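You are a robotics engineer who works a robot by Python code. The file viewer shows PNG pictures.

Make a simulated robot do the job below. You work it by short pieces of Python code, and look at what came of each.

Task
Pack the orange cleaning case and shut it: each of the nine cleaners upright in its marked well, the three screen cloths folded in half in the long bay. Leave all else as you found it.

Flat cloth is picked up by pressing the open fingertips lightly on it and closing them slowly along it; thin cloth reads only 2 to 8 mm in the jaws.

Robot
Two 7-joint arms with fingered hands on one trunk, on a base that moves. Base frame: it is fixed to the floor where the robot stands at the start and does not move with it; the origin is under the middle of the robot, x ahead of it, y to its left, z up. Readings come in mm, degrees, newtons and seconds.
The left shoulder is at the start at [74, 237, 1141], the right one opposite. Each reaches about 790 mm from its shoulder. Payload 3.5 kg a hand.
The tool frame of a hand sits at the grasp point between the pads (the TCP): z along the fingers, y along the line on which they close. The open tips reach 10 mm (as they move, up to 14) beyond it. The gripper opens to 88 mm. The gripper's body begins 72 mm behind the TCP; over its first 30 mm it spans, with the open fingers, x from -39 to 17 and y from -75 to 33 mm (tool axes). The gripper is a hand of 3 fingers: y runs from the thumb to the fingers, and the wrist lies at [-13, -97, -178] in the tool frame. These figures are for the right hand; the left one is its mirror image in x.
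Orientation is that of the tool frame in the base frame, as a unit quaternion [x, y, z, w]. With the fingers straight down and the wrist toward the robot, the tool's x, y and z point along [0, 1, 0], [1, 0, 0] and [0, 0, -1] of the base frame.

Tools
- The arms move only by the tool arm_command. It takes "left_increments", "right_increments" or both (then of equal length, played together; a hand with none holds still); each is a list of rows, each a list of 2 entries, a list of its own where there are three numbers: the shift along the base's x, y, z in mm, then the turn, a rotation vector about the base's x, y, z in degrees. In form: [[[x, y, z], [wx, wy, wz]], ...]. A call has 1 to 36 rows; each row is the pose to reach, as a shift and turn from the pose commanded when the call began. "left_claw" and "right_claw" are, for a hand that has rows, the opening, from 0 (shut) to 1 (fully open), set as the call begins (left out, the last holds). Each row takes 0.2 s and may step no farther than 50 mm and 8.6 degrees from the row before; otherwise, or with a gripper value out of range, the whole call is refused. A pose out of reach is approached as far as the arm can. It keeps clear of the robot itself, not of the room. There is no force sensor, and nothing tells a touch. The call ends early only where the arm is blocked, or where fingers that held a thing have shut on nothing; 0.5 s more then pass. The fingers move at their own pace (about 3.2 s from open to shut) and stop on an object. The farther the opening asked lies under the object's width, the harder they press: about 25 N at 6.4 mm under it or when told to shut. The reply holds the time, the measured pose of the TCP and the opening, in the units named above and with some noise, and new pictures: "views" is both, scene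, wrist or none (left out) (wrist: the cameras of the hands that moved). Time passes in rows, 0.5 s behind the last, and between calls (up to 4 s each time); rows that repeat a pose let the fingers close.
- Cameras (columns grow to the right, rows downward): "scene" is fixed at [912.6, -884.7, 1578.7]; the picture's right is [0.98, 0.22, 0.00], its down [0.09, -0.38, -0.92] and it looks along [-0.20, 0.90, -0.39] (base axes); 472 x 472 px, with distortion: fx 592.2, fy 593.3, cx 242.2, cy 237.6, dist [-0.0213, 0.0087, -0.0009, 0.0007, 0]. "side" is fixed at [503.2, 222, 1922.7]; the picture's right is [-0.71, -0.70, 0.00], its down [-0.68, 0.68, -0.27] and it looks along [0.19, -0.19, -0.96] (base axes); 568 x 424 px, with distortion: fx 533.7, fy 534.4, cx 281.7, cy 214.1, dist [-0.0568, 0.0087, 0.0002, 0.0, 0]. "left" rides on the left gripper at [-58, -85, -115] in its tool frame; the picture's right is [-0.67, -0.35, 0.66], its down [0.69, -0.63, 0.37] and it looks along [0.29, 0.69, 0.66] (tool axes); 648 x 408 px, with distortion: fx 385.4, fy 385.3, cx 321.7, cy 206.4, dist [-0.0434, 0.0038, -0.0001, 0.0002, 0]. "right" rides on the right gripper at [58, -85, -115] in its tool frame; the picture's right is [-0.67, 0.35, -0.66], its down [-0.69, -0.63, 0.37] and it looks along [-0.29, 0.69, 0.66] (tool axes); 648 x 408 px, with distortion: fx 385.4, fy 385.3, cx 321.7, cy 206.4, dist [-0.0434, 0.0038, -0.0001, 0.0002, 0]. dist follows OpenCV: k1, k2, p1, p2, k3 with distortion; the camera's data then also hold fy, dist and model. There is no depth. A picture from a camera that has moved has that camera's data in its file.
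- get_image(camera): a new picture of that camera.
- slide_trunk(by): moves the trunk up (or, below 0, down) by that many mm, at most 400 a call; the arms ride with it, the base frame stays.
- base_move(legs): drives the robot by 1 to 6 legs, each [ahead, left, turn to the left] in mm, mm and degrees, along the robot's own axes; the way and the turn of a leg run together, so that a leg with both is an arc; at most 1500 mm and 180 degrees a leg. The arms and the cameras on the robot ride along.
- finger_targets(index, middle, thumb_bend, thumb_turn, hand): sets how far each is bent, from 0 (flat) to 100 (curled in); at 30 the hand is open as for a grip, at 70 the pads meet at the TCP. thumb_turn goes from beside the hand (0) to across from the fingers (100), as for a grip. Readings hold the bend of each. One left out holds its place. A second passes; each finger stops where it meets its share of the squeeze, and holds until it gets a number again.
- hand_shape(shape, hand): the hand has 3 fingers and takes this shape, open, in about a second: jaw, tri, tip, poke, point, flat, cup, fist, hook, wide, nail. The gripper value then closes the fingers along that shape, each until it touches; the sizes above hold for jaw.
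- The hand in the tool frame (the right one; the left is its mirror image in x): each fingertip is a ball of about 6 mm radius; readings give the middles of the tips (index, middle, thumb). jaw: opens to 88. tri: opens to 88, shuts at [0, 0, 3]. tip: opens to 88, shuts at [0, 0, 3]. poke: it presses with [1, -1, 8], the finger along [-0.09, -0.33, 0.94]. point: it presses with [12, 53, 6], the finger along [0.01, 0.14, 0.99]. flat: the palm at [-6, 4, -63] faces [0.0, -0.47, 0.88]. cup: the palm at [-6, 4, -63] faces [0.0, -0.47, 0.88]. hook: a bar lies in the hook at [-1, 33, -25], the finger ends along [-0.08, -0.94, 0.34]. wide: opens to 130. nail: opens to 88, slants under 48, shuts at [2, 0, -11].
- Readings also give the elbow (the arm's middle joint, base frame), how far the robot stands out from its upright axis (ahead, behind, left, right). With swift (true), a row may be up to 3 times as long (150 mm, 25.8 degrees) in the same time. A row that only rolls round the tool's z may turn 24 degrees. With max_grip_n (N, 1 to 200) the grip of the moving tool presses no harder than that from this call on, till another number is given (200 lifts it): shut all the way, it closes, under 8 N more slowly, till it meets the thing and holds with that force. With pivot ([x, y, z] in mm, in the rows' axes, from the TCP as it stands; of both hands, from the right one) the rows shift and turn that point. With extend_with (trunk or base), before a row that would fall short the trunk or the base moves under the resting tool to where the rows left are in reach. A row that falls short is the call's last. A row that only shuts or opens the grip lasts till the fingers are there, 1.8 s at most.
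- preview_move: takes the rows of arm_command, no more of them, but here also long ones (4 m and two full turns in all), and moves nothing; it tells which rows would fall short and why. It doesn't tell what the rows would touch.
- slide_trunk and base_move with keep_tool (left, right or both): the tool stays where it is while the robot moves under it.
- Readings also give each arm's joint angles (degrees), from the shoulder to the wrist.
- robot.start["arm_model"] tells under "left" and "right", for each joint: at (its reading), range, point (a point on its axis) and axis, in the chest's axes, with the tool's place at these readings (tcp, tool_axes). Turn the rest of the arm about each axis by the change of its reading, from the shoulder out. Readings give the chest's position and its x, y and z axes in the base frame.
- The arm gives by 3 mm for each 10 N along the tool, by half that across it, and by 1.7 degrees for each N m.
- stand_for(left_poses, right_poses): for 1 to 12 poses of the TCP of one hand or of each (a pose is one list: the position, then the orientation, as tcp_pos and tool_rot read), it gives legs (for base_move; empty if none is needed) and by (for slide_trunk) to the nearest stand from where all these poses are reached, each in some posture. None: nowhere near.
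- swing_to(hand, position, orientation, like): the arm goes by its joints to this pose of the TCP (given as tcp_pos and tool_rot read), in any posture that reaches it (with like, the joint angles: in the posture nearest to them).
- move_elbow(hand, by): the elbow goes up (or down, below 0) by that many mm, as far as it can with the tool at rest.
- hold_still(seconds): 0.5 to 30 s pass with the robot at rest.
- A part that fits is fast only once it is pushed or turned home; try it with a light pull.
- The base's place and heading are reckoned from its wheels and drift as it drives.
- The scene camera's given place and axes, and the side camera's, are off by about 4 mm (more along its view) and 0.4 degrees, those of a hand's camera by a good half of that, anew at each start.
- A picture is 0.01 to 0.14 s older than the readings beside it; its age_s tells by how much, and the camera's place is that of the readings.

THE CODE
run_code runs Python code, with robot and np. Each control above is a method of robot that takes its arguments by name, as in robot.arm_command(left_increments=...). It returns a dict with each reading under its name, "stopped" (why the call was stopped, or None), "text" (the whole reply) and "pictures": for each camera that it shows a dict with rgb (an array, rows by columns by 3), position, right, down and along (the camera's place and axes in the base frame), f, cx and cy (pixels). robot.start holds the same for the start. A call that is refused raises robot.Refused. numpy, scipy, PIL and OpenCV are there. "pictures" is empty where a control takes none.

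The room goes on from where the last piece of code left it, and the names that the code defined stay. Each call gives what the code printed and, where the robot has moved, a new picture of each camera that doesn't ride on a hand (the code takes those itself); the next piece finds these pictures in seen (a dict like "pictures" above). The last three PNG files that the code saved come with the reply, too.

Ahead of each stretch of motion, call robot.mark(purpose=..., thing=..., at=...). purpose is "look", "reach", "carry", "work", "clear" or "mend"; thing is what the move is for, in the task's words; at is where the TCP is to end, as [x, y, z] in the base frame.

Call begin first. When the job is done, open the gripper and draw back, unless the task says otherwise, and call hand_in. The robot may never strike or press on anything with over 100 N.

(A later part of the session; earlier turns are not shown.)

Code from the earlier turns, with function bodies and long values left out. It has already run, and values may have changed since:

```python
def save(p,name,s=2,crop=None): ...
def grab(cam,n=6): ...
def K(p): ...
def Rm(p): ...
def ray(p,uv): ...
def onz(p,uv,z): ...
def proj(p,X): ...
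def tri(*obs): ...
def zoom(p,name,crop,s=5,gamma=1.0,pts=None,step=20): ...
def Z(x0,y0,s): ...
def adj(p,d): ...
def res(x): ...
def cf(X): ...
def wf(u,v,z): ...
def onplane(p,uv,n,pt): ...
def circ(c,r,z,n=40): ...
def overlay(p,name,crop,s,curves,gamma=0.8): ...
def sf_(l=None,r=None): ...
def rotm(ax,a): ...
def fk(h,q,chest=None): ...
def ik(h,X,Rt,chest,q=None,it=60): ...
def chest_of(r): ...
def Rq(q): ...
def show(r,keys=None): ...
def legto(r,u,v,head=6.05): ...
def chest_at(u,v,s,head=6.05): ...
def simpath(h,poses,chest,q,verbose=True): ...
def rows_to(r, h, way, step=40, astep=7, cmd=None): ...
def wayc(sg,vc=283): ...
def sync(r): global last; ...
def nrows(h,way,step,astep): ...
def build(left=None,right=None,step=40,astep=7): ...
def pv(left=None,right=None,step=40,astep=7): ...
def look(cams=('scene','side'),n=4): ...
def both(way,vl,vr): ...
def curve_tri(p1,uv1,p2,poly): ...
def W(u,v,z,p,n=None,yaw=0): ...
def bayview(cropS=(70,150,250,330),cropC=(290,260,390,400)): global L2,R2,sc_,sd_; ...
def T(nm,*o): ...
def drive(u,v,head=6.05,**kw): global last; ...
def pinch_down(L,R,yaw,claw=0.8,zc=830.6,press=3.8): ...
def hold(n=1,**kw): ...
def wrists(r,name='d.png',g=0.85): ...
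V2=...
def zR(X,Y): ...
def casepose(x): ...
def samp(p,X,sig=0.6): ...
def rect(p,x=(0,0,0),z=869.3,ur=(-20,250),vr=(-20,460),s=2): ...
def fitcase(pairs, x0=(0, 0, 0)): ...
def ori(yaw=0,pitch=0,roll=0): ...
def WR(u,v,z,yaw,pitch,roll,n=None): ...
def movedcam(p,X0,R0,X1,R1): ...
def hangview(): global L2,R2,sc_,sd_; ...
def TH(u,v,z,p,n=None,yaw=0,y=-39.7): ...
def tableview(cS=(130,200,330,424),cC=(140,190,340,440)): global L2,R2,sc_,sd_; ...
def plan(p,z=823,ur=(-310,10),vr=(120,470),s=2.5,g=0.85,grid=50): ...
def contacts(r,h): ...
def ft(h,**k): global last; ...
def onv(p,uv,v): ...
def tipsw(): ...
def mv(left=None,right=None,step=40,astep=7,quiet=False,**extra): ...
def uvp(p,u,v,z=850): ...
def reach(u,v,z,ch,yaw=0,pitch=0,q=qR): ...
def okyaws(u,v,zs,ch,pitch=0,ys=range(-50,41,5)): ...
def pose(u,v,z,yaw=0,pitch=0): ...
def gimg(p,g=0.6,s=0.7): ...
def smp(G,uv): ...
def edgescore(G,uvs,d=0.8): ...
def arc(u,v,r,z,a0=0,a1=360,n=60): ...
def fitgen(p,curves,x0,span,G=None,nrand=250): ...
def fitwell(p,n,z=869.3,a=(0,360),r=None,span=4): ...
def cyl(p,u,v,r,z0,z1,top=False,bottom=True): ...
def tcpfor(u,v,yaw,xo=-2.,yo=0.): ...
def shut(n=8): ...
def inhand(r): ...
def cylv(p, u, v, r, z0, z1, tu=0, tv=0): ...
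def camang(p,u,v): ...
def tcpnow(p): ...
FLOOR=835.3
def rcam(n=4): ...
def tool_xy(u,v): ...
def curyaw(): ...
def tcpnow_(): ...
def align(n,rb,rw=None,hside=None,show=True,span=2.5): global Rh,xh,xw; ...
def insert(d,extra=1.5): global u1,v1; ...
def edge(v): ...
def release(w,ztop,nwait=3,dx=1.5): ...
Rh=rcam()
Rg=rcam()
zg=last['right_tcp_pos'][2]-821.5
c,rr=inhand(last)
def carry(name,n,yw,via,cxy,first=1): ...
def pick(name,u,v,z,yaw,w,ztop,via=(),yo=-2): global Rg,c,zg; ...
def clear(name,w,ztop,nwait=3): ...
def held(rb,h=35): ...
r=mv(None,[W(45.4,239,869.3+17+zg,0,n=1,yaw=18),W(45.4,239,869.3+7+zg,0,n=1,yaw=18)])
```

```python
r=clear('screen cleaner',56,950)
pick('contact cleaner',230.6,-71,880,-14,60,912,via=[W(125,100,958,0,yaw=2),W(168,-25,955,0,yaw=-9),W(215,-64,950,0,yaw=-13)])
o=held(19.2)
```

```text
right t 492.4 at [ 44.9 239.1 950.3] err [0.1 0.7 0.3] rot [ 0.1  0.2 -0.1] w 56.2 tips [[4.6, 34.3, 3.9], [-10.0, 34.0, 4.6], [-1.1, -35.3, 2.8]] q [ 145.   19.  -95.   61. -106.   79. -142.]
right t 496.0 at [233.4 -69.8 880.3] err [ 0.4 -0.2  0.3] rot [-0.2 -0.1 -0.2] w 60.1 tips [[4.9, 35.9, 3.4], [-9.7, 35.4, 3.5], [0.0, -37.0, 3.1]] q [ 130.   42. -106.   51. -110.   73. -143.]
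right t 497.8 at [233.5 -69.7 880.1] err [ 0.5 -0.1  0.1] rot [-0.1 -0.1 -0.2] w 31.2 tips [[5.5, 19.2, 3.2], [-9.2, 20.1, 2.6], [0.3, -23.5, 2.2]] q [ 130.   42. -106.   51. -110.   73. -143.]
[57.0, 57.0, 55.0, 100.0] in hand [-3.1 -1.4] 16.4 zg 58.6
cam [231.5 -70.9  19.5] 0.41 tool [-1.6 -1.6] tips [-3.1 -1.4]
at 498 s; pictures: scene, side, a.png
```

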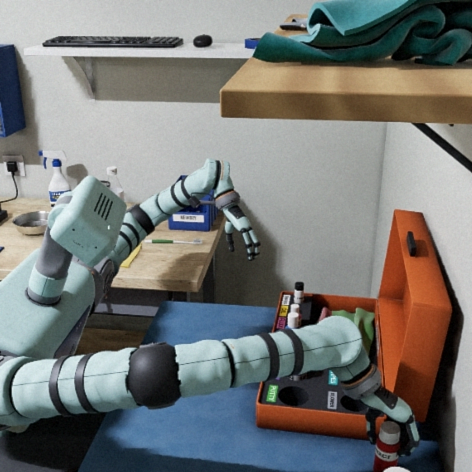

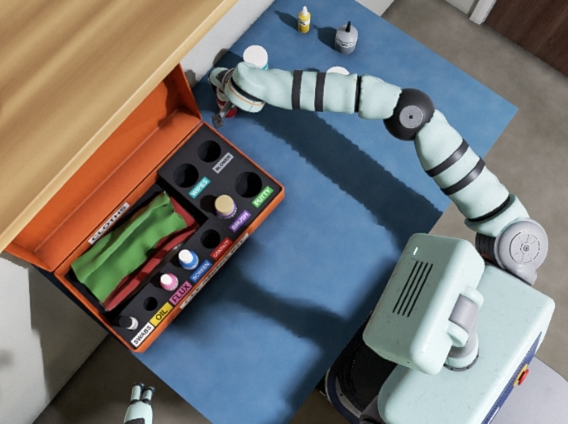

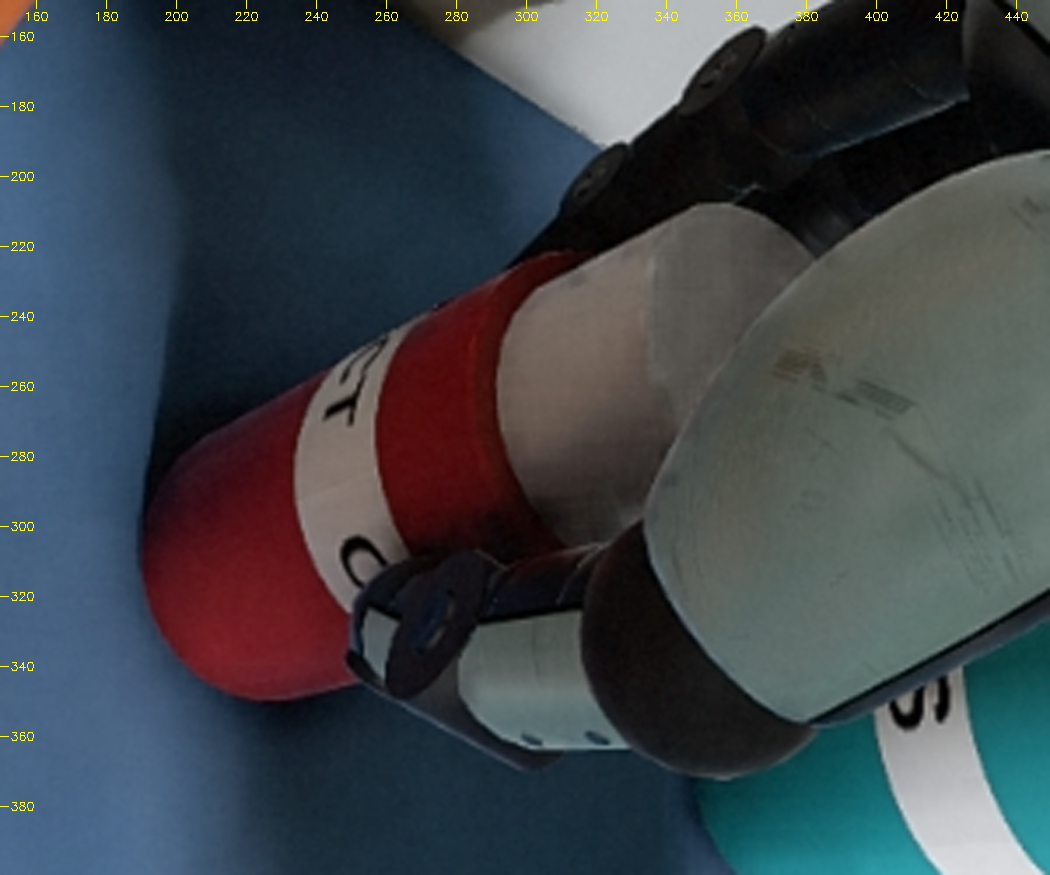

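```python
r=carry('contact cleaner','contact',8,lambda u0,v0,tu,tv:[W(208,-64,zg+886,0,yaw=-12),W(166,-25,zg+894,0,yaw=-8),W(124,125,zg+896,0,yaw=3),W(87,174,zg+893,0,yaw=6)],o)
d=align('contact',19.3)
```

```text
right t 501.1 at [ 45.9 179.2 935. ] err [0.6 0.4 0.1] rot [-0.   0.2  0.1] w 31.2 tips [[5.5, 19.2, 3.2], [-9.2, 20.1, 2.6], [-0.6, -24.8, 1.9]] q [ 147.   29. -100.   76. -110.   80. -128.]
tcp [ 45.9 179.  934.9] cmd [ 45.3 178.8 934.9] bottom z 876.3
by tips [ 44.3 175.6] cam bottom [ 43.9 176.4  19.5] 0.52 | well [ 44.6 176.7] 0.55 nominal [ 43.9 177. ] | well-bottom [0.7 0.3]
at 501 s; pictures: scene, side, a.png
```

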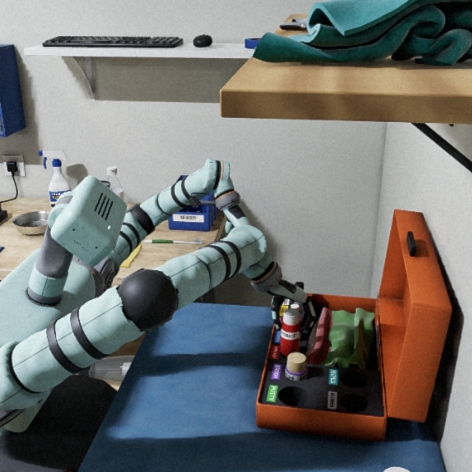

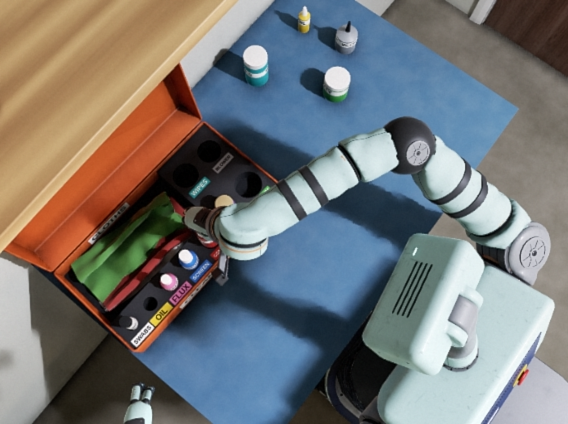

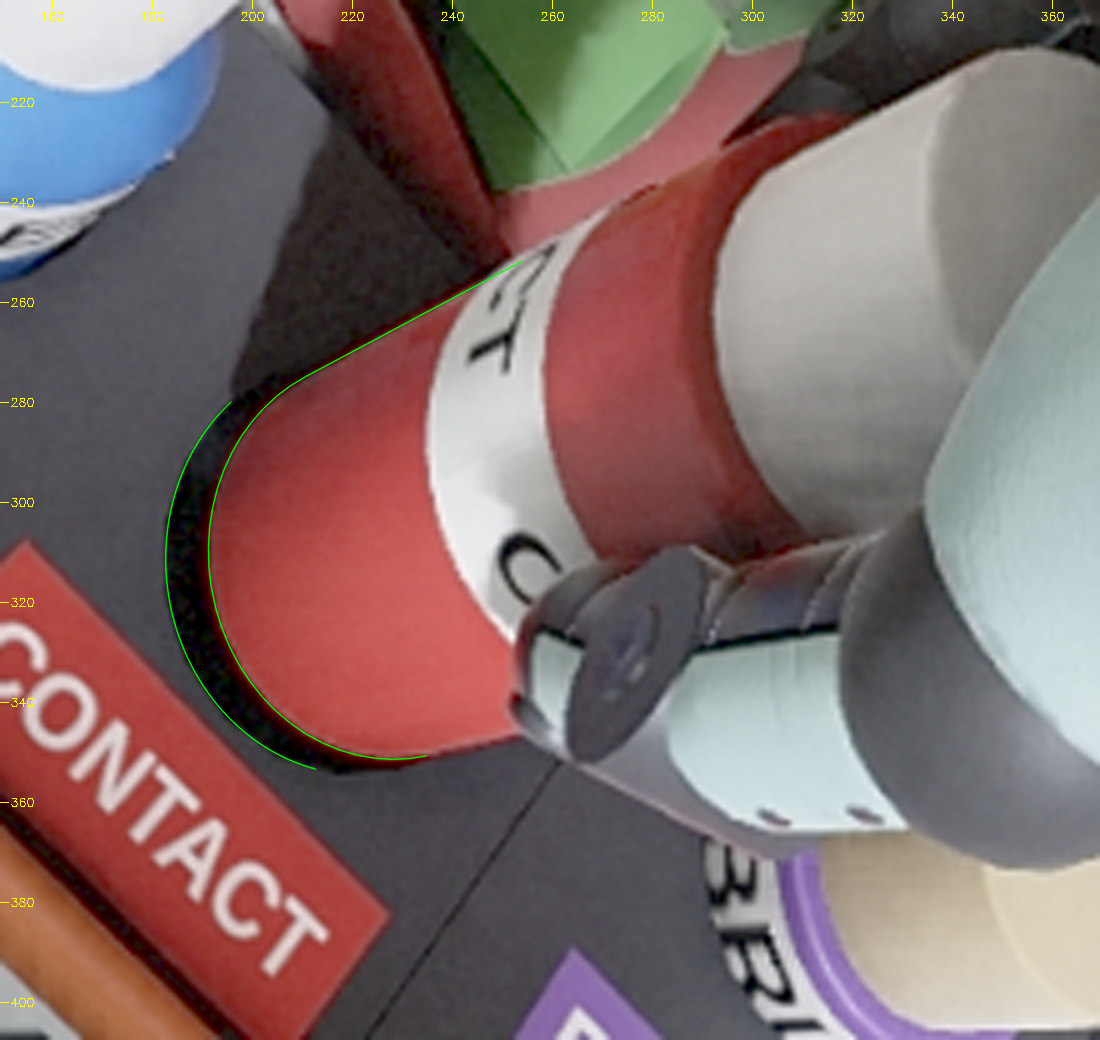

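```python
insert([0.5,0.3])
up=W(46,179,955,0,yaw=8)
for yw in(0,8):
    print('wipes',yw);pv(None,[up,W(200,-150,950,0,yaw=-20),W(243,-178,936,0,yaw=-22),W(243,-178,880,0,yaw=-22),W(243,-178,915,0,yaw=-22),W(200,-130,945,0,yaw=-18),W(160,0,950,0,yaw=-8),W(178,115,945,0,yaw=yw),W(178,115,890,0,yaw=yw)],step=300,astep=60)
print('blower');pv(None,[up,W(139,-375,945,0,yaw=-30),W(139,-375,870,0,yaw=-30),W(139,-375,940,0,yaw=-30),W(150,-100,945,0,yaw=-10),W(178,42,940,0,yaw=0),W(178,42,882,0,yaw=0)],step=300,astep=60)
for p_ in(0,5,10):
  for yw in(-30,-38):
    print('oil',p_,yw);pv(None,[up,W(180,-300,945,0,yaw=-30),W(243,-347,925,p_,yaw=yw),W(243,-347,872,p_,yaw=yw)],step=300,astep=60)
```

```text
right t 502.7 at [ 45.5 179.2 893.9] err [-0.3  0.1  1.5] rot [0.  0.  0.1] w 28.9 tips [[6.5, 20.1, 2.8], [-9.4, 19.9, 4.1], [0.2, -25.5, 3.3]] q [ 143.   28. -101.   80. -114.   77. -122.]
settled [ 45.4 178.8 893.8] floor at tcp 893.9
wipes 0
every row is in reach
wipes 8
every row is in reach
blower
every row is in reach
oil 0 -30
every row is in reach
oil 0 -38
every row is in reach
oil 5 -30
every row is in reach
oil 5 -38
every row is in reach
oil 10 -30
every row is in reach
oil 10 -38
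every row is in reach
at 503 s; pictures: scene, side, a.png
```

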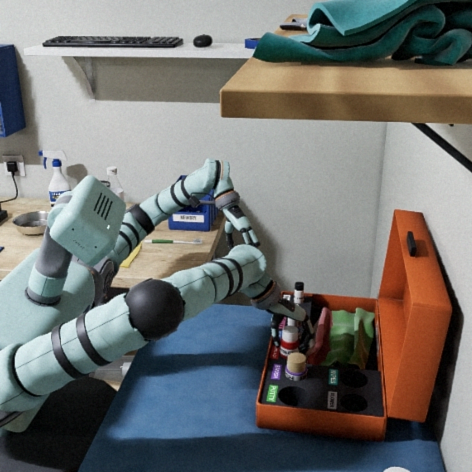

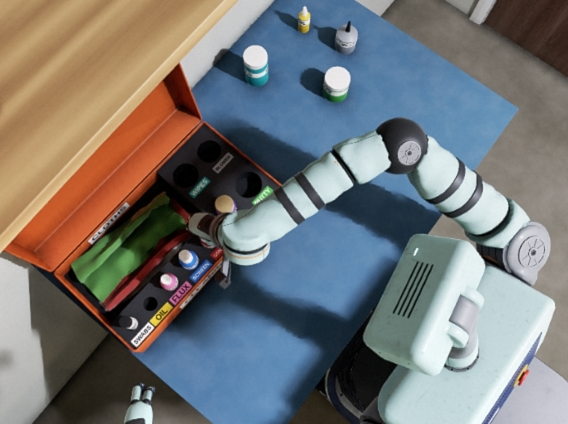

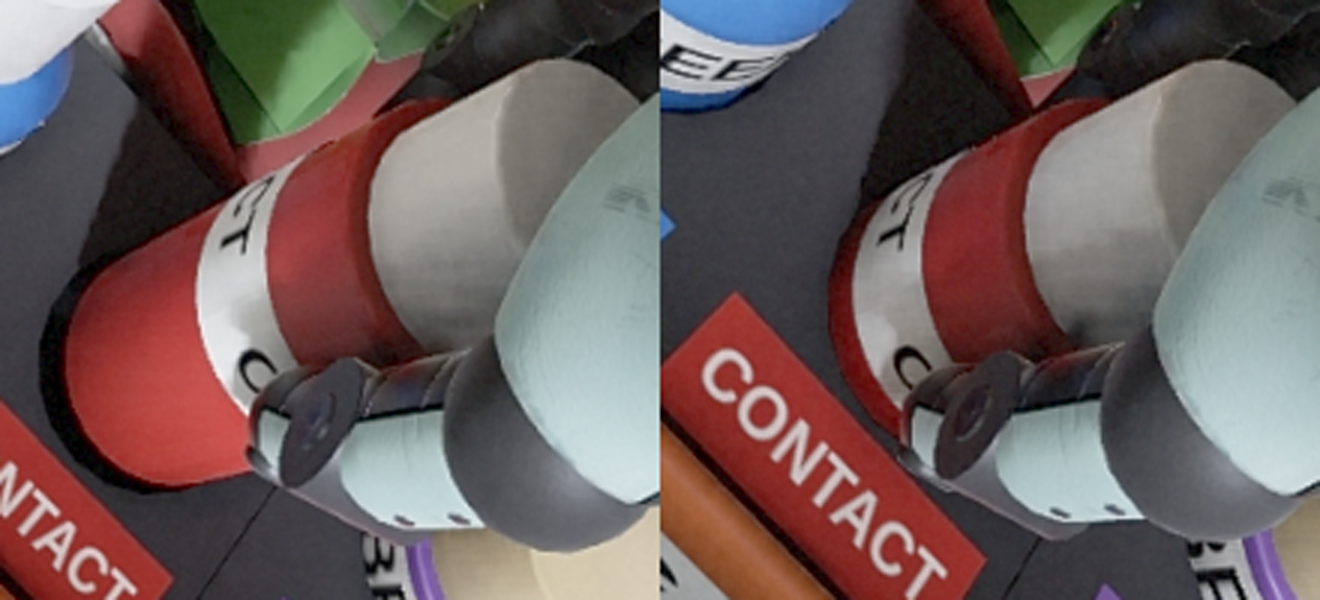

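```python
cs=lambda p,x,h:cylv(p,x[0],x[1],x[2],821.5,h)
xw_,s=fitgen(Rg,lambda x:cs(Rg,x,880)[:1],[240.5,-179.5,25.5],[1.5,1.5,.3]);print(xw_,s)
overlay(Rg,'a.png',(320,260,520,408),5,cyl(Rg,240.5,-179.5,25.5,821.5,890)+[arc(240.5,-179.5,25.5,z,60,200) for z in(879,892,906)],0.6)
sd_,=look(('side',),5)
cur=[]
for n,(u_,v_,r_,zt,rt) in dict(wipes=(240.5,-179.5,25.5,906,25.5),putty=(78.5,-270.5,27.5,879,27.5),blower=(137.5,-377,23,880,23),oil=(241.5,-348,12.5,875,12.5)).items():
    cur+=cyl(sd_,u_,v_,r_,821.5,zt,True)
overlay(sd_,'b.png',(230,0,380,120),7,cur)
overlay(V2[1],'c.png',(60,0,360,220),3.5,[c_ for (u_,v_,r_,zt) in[(78.5,-270.5,27.5,879),(137.5,-377,23,875),(241.5,-348,12.5,875)] for c_ in cyl(V2[1],u_,v_,r_,821.5,zt,True)])
```

```text
[ 242.02472011 -179.38957378   25.9400428 ] 0.09661748914426556
at 503 s; pictures: a.png, b.png, c.png
```

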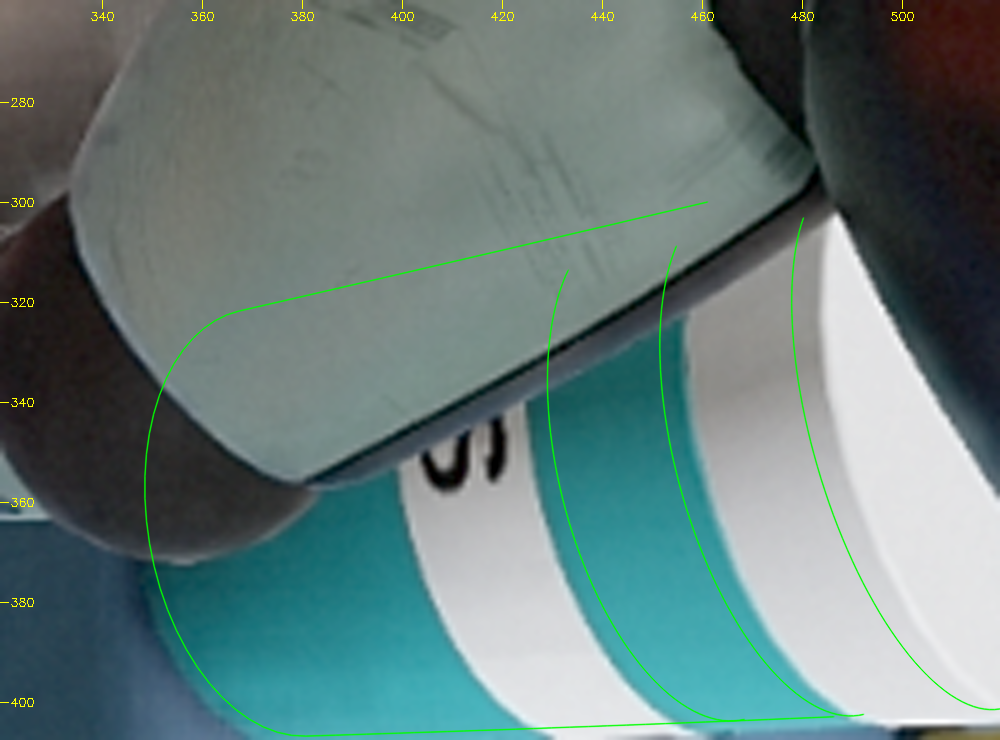

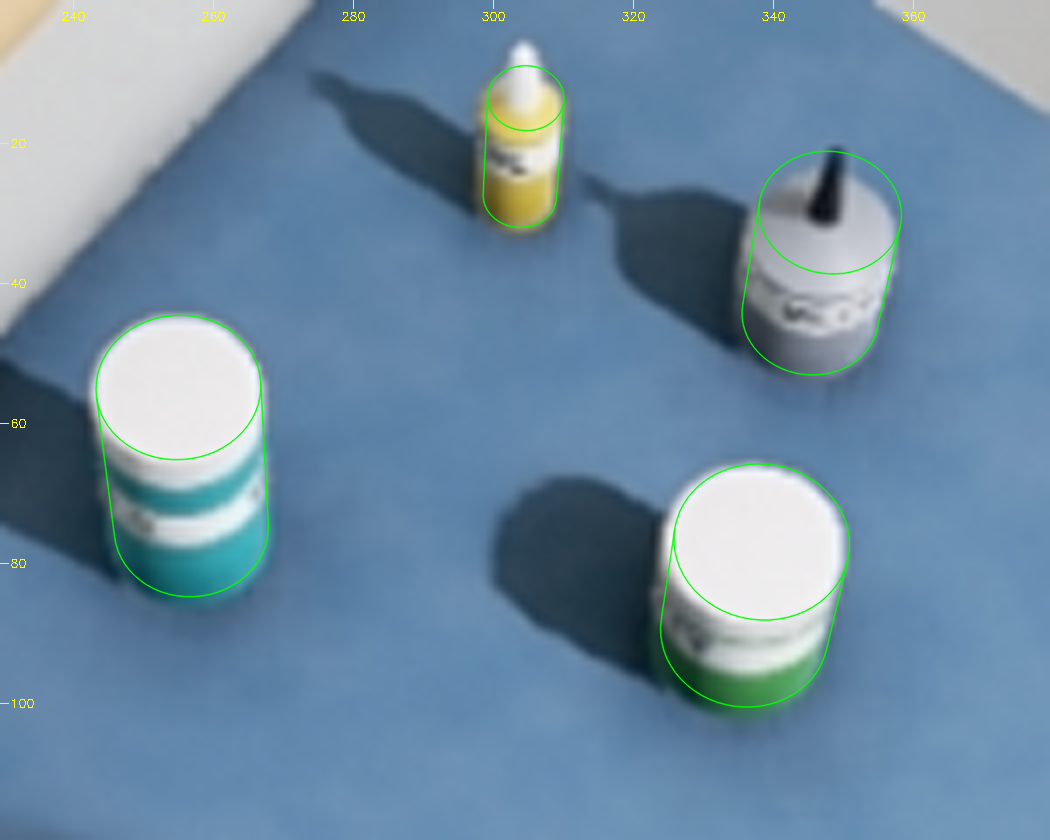

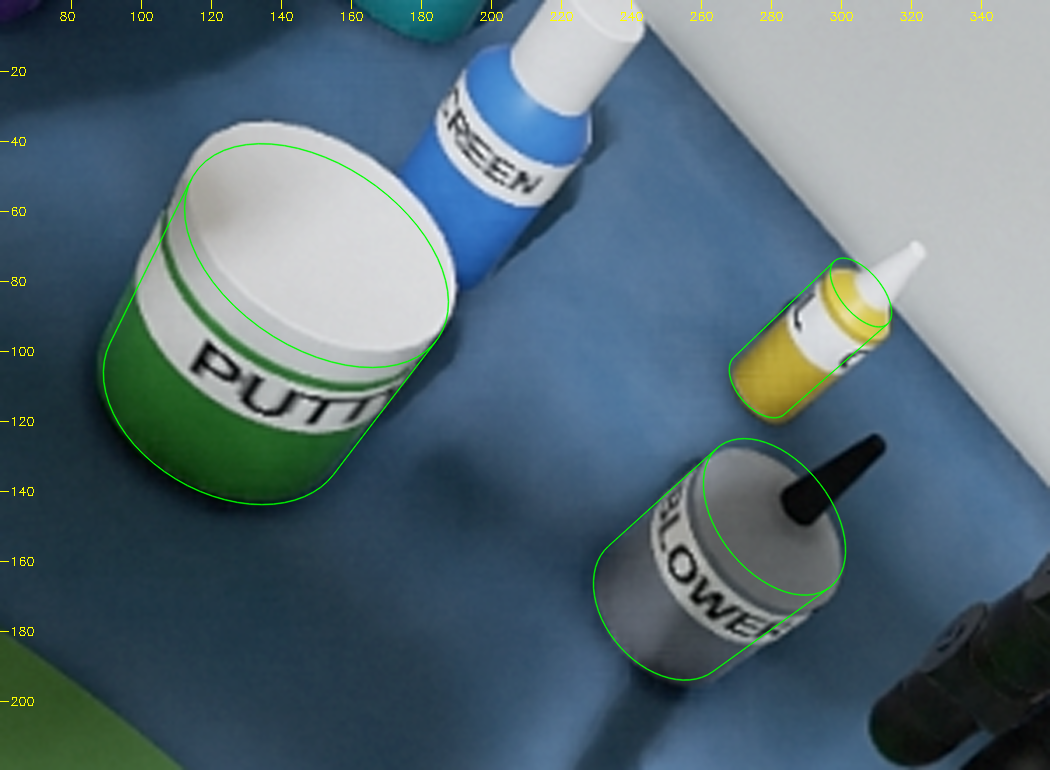

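```python
r=clear('contact cleaner',58,948)
pick('wipes',240.3,-179.6,882,-22,74,908,via=[W(105,50,956,0,yaw=-2),W(215,-150,952,0,yaw=-20)])
o=held(25.7)
```

```text
right t 505.2 at [ 43.5 179.1 948.5] err [-0.3  0.3  0.5] rot [-0.   0.2  0.1] w 62.0 tips [[4.8, 35.7, 3.8], [-9.0, 35.0, 4.3], [0.1, -35.9, 3.7]] q [ 148.   29.  -99.   76. -109.   81. -130.]
right t 508.7 at [ 243.2 -178.3  882.5] err [0.3 0.2 0.5] rot [ 0.   0.2 -0.1] w 76.4 tips [[5.5, 42.9, 4.3], [-8.4, 42.7, 3.6], [-1.2, -42.6, 3.5]] q [ 128.   50. -109.   50. -108.   72. -146.]
right t 511.3 at [ 243.3 -178.3  882.6] err [0.4 0.3 0.6] rot [ 0.   0.2 -0. ] w 46.0 tips [[5.4, 23.8, 2.4], [-10.1, 23.3, 3.0], [1.2, -35.2, 1.9]] q [ 128.   50. -109.   50. -108.   72. -146.]
[53.0, 54.0, 45.0, 99.0] in hand [-1.4 -5.4] 24.0 zg 61.1
cam [ 238.4 -176.    26.5] 0.44 tool [ 0.3 -5.4] tips [-1.4 -5.4]
at 511 s; pictures: scene, side, a.png
```

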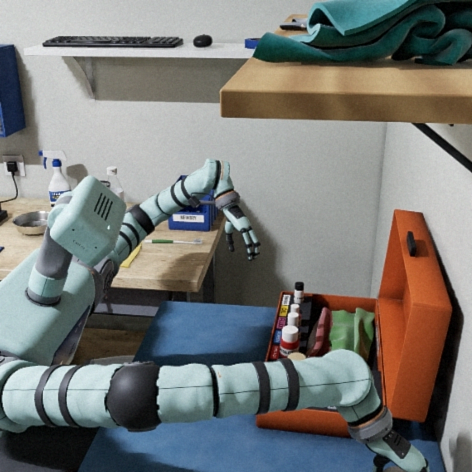

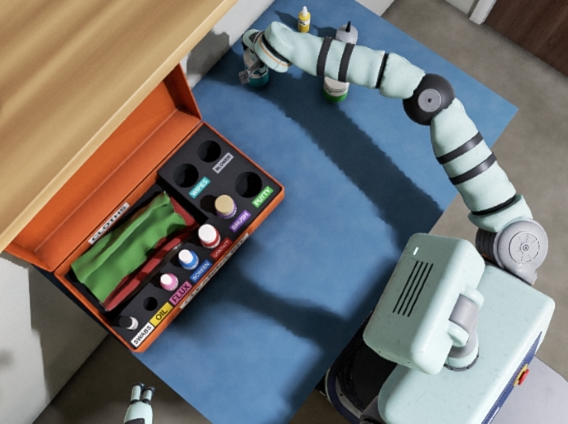

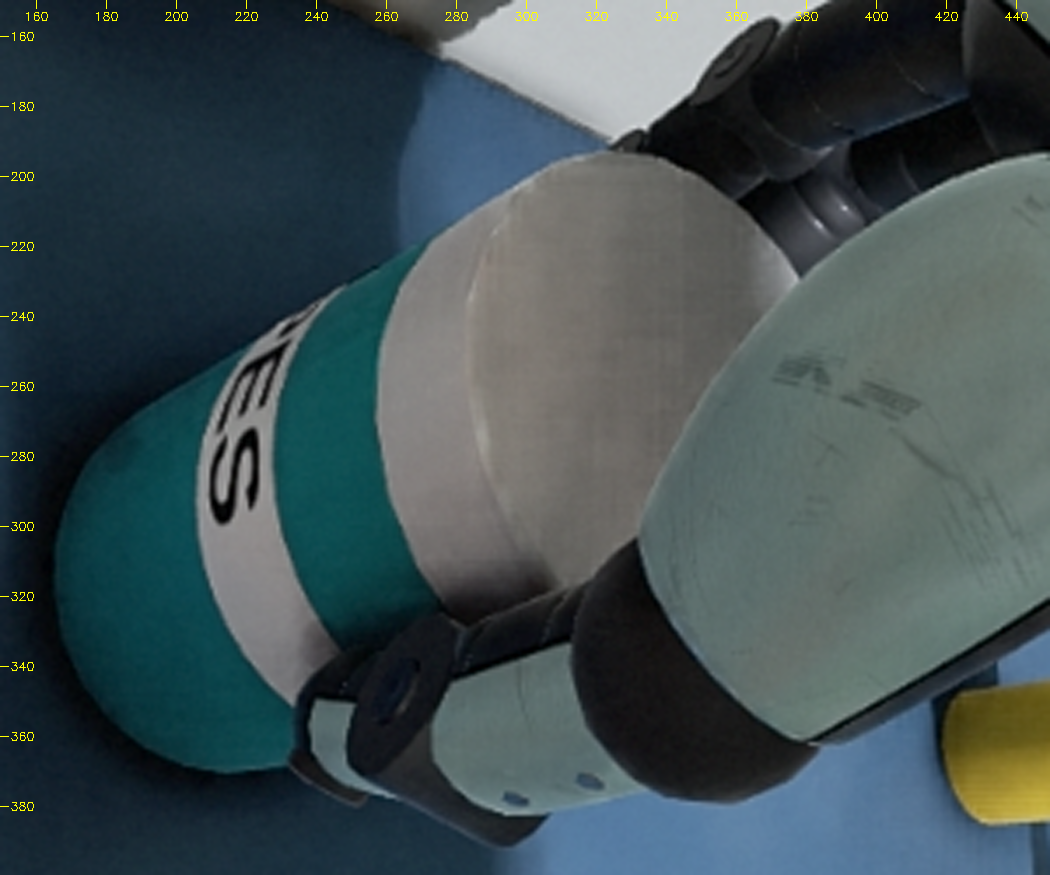

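```python
r=carry('wipes','wipes',4,lambda u0,v0,tu,tv:[W(215,-140,zg+882,0,yaw=-19),W(168,-45,zg+892,0,yaw=-11),W(166,45,zg+892,0,yaw=-2)],(o+c)/2)
d=align('wipes',25.9)
```

```text
right t 515.1 at [182.4 113.1 938.1] err [ 0.4 -0.3  0.7] rot [-0.2 -0.1  0.1] w 44.1 tips [[5.4, 23.8, 2.4], [-8.9, 22.5, 3.0], [-1.2, -34.7, 1.9]] q [ 137.   23. -101.   40. -104.   78. -155.]
tcp [182.  113.2 937.5] cmd [182.  113.4 937.4] bottom z 876.4
by tips [176.6 113.7] cam bottom [176.9 112.5  26.7] 0.64 | well [176.1 112.6] 0.59 nominal [176.7 112.5] | well-bottom [-0.8  0.1]
at 515 s; pictures: scene, side, a.png
```

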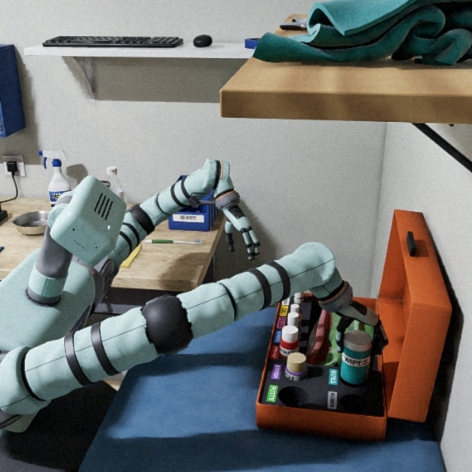

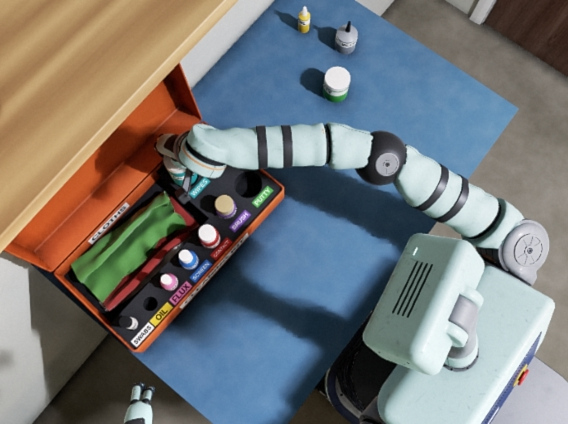

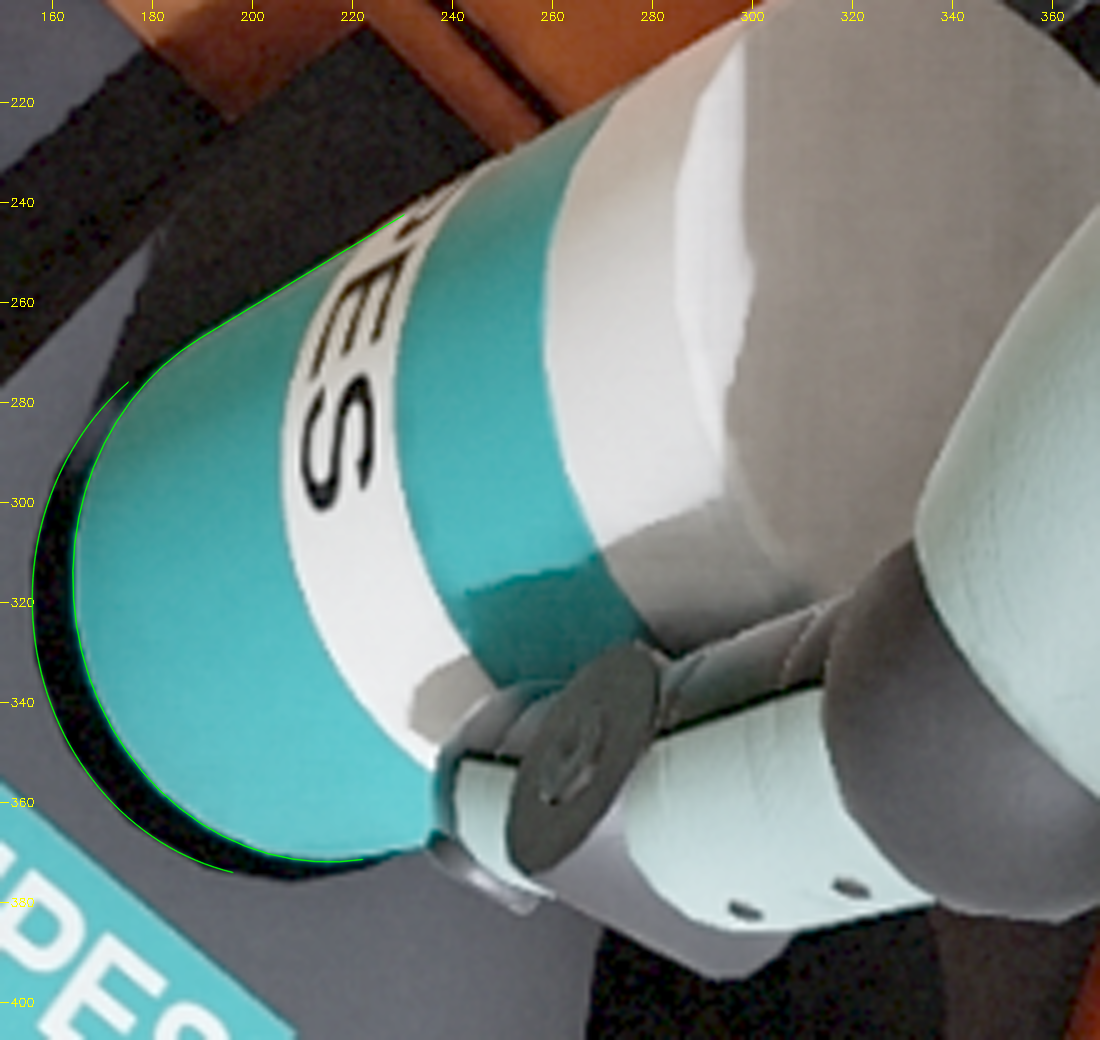

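```python
insert([-0.3,0.0])
```

```text
right t 516.7 at [180.9 112.2 895.9] err [-0.7 -1.2  1. ] rot [-0.2 -0.1  0.1] w 44.1 tips [[5.4, 23.8, 2.4], [-8.9, 22.5, 3.0], [0.2, -34.7, 2.5]] q [ 134.   25. -102.   47. -106.   73. -148.]
settled [180.5 112.5 895.3] floor at tcp 896.4
at 517 s; pictures: scene, side, a.png
```

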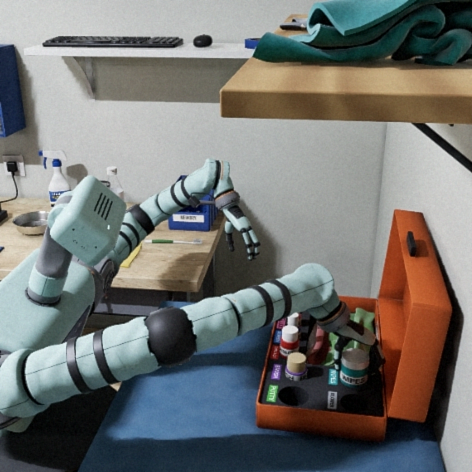

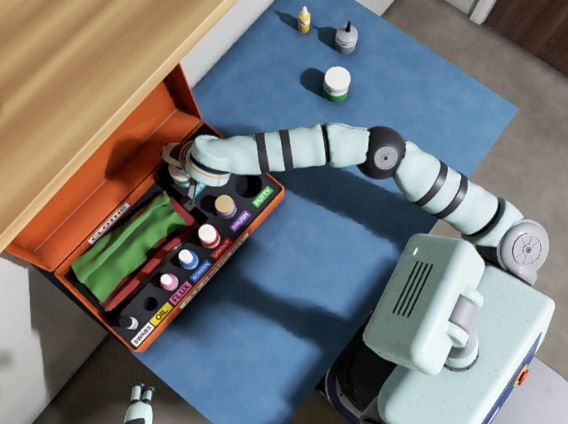

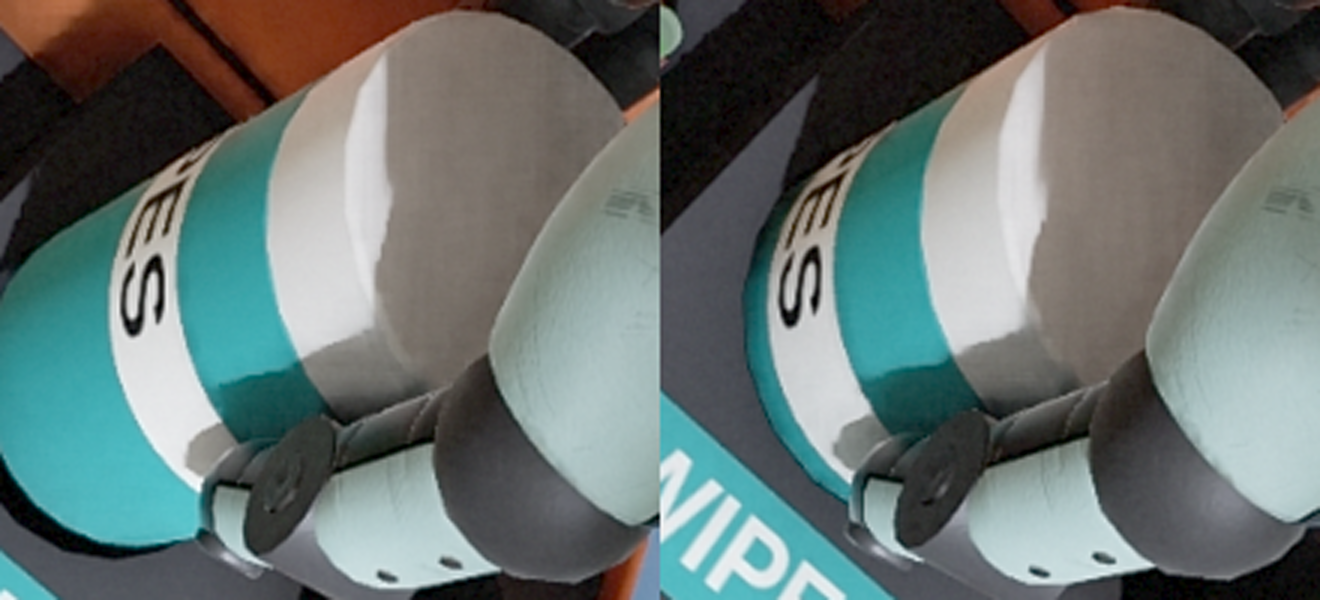

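```python
r=clear('wipes',70,943)
pick('blower',137.3,-377,868,-30,70,913,via=[W(160,55,955,0,yaw=-2),W(140,-320,958,0,yaw=-27)],yo=-4)
o=held(23.3,30)
```

```text
right t 518.1 at [175.9 112.7 943.1] err [-0.6 -0.3  0.1] rot [-0.2 -0.   0.1] w 72.9 tips [[5.2, 40.8, 4.4], [-9.3, 41.2, 3.8], [-0.2, -41.5, 2.2]] q [ 138.   24. -101.   43. -104.   78. -154.]
right t 522.7 at [ 142.1 -376.8  868. ] err [0.4 0.5 0. ] rot [ 0.  -0.3  0. ] w 71.8 tips [[5.2, 40.8, 4.4], [-9.3, 41.2, 3.8], [-0.2, -41.5, 2.2]] q [ 132.   86. -114.   80. -116.   68. -140.]
right t 525.1 at [ 142.  -377.   867.6] err [ 0.3  0.3 -0.4] rot [ 0.  -0.3  0. ] w 41.7 tips [[5.0, 25.8, 2.7], [-9.2, 24.3, 2.6], [-0.5, -30.6, 2.1]] q [ 132.   86. -114.   80. -116.   68. -140.]
[52.0, 53.0, 50.0, 100.0] in hand [ 0.8 -2.3] 22.4 zg 46.1
cam [ 141.  -375.3   24.3] 0.49 tool [ 1.  -1.7] tips [ 0.8 -2.3]
at 525 s; pictures: scene, side, a.png
```

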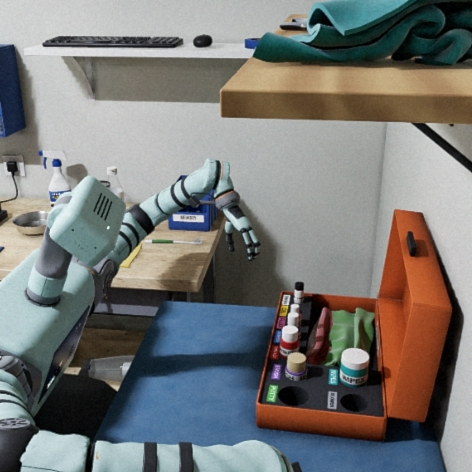

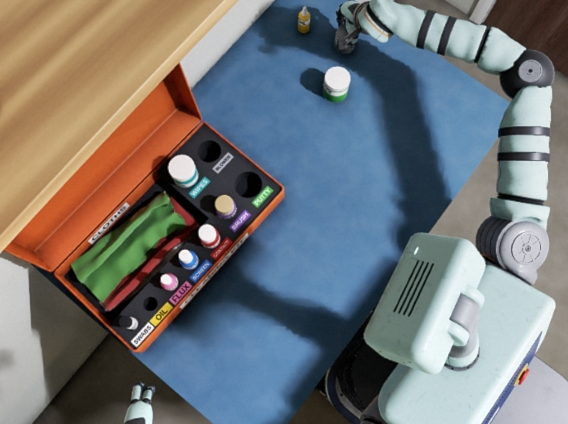

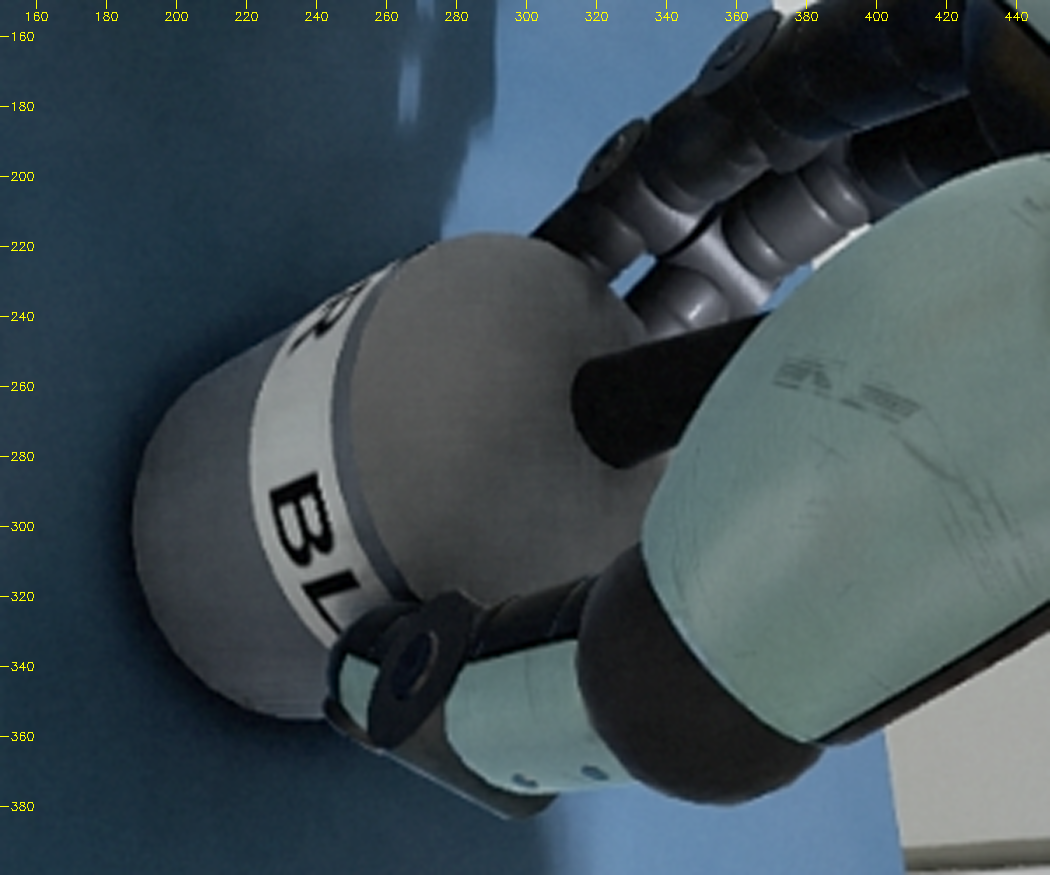

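```python
r=carry('blower','blower',3,lambda u0,v0,tu,tv:[W(143,-335,zg+888,0,yaw=-27),W(160,-60,zg+894,0,yaw=-6),W(165,18,zg+892,0,yaw=1)],(o+c)/2)
d=align('blower',24.2,rw=25.4,hside=35)
Rh0=Rh
for n in('wipes',):
    xt,s=fitgen(Rh,lambda x:[arc(x[0],x[1],x[2],922,150,330)],[176.7,112.5,26],[2,2,1]);print(xt)
```

```text
right t 529.3 at [178.1  39.1 922.5] err [-0.1 -0.3  0.1] rot [0.2 0.  0. ] w 41.3 tips [[5.0, 25.8, 2.7], [-8.4, 24.2, 3.1], [1.1, -30.1, 1.4]] q [ 136.   39. -102.   62. -108.   74. -147.]
tcp [178.   38.8 922.3] cmd [178.2  39.4 922.4] bottom z 876.2
by tips [175.9  40.2] cam bottom [176.2  40.   24.4] 0.6 | well [176.5  40.6] 0.6 nominal [176.2  40.2] | well-bottom [0.4 0.6]
[176.58838389 113.90057783  26.45389986]
at 529 s; pictures: scene, side, a.png
```

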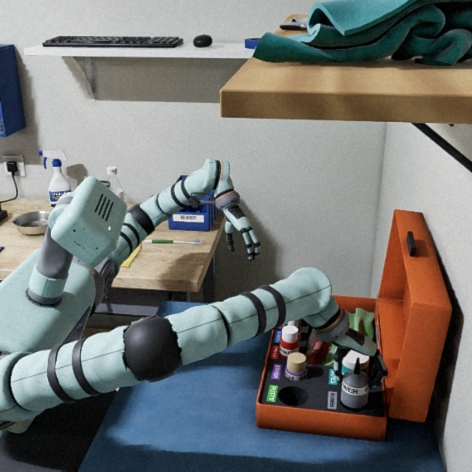

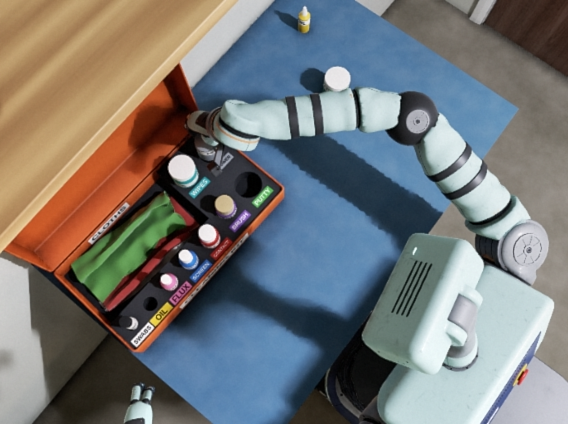

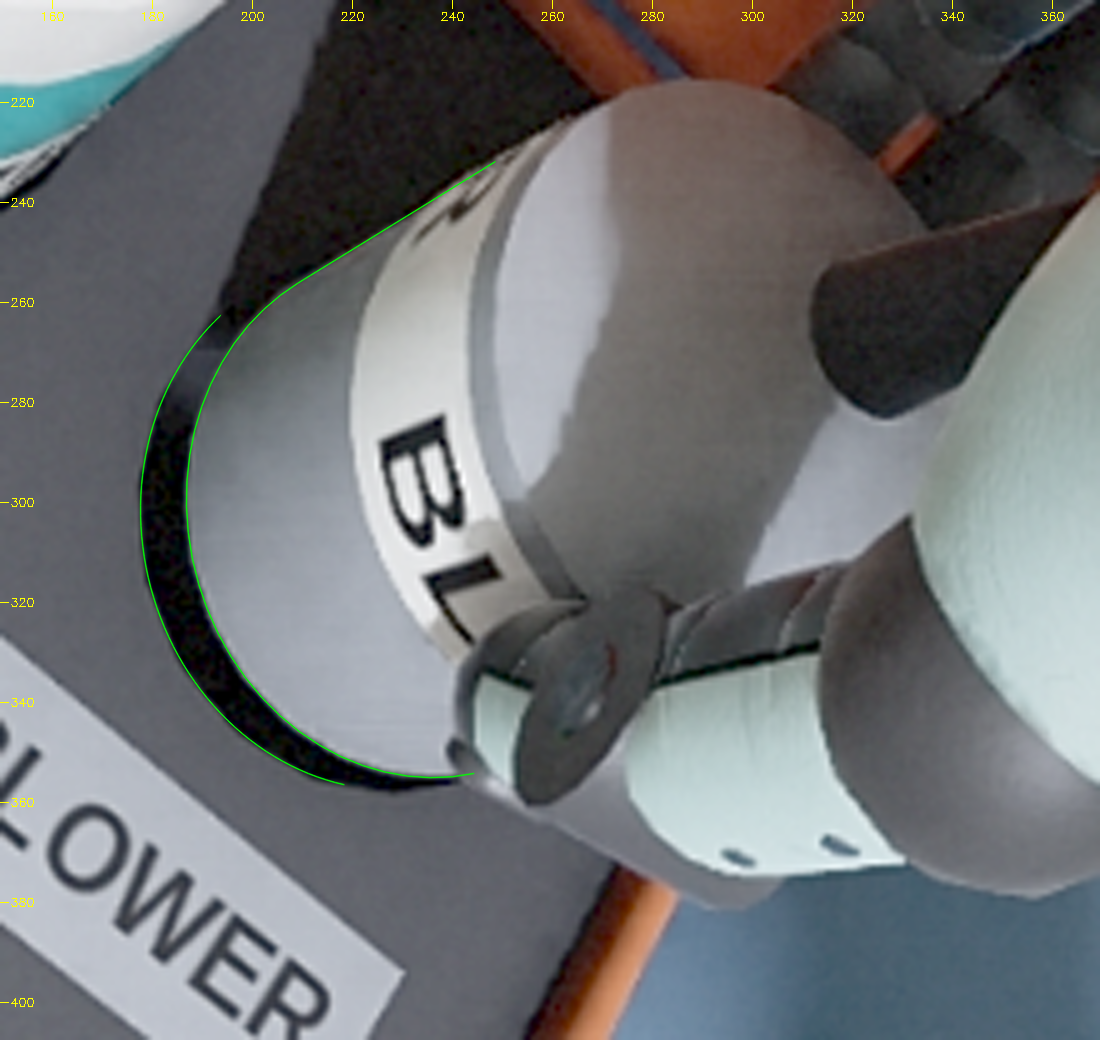

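```python
insert([0.4,0.5])
```

```text
right t 531.0 at [177.9  39.8 881. ] err [-0.7 -0.1  1.1] rot [0.2 0.  0. ] w 41.3 tips [[5.4, 24.9, 3.5], [-8.4, 24.2, 3.1], [0.0, -29.8, 1.3]] q [ 133.   39. -102.   65. -111.   70. -141.]
settled [178.   39.6 880.8] floor at tcp 881.4
at 531 s; pictures: scene, side, a.png
```

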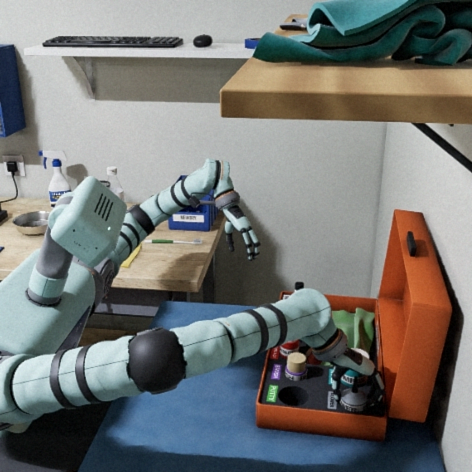

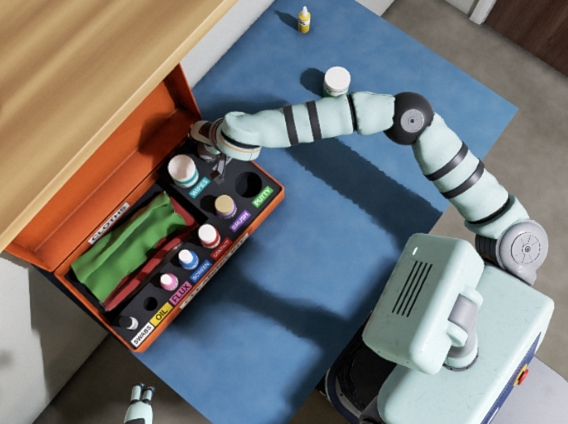

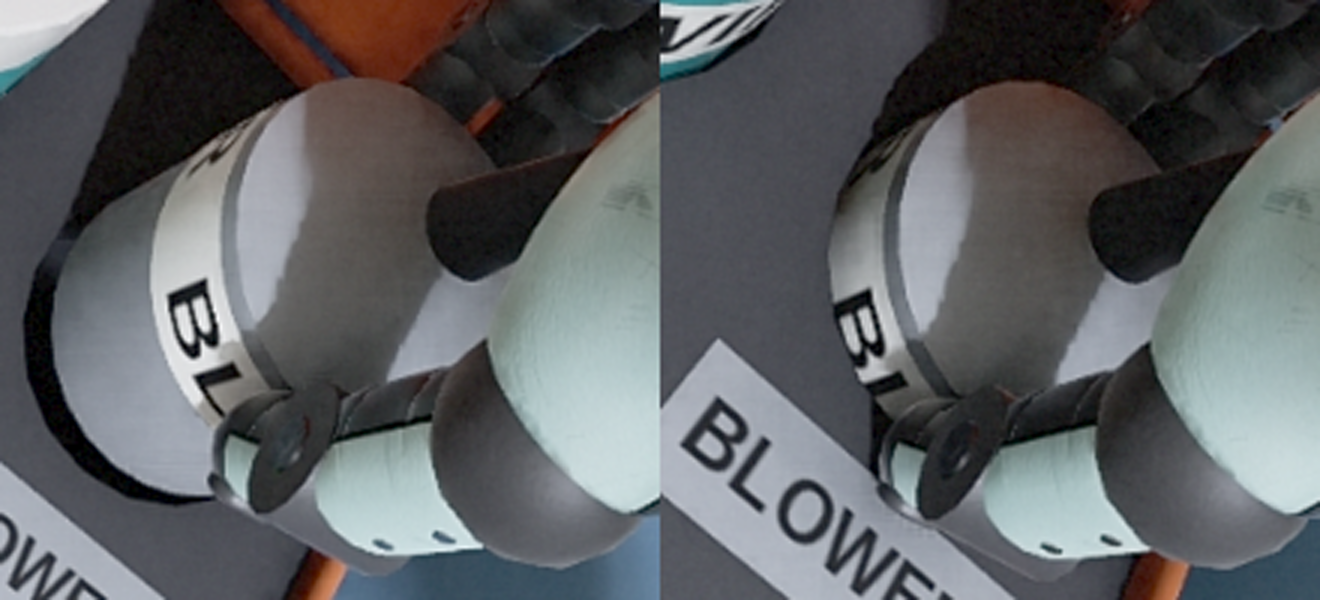

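```python
r=clear('blower',60,946)
pick('putty',79.5,-270,869.5,-15,80,881,via=[W(155,10,952,0,yaw=1),W(92,-225,935,0,yaw=-13)],yo=-4)
o=held(28.3,30)
```

```text
right t 533.6 at [176.2  39.5 946.4] err [-0.2 -0.3  0.4] rot [0.2 0.  0. ] w 58.9 tips [[4.9, 35.9, 2.8], [-10.2, 35.6, 3.2], [0.3, -37.7, 1.4]] q [ 138.   39. -101.   60. -106.   76. -150.]
right t 537.2 at [  84.2 -268.6  869.8] err [0.3 0.5 0.3] rot [0.  0.3 0.2] w 80.3 tips [[5.1, 46.1, 3.4], [-10.3, 46.7, 3.5], [0.5, -47.0, 3.0]] q [ 140.   90. -116.  104. -122.   70. -135.]
right t 539.9 at [  84.1 -268.9  869.3] err [ 0.2  0.2 -0.2] rot [0.  0.3 0.2] w 48.4 tips [[5.2, 26.1, 3.4], [-10.1, 25.7, 2.5], [0.1, -37.1, 2.0]] q [ 140.   90. -116.  104. -122.   70. -135.]
[52.0, 53.0, 44.0, 99.0] in hand [-1.6 -5.2] 26.0 zg 47.8
cam [  79.4 -265.9   28.5] 0.46 tool [ 1.7 -5.3] tips [-1.6 -5.2]
at 540 s; pictures: scene, side, a.png
```

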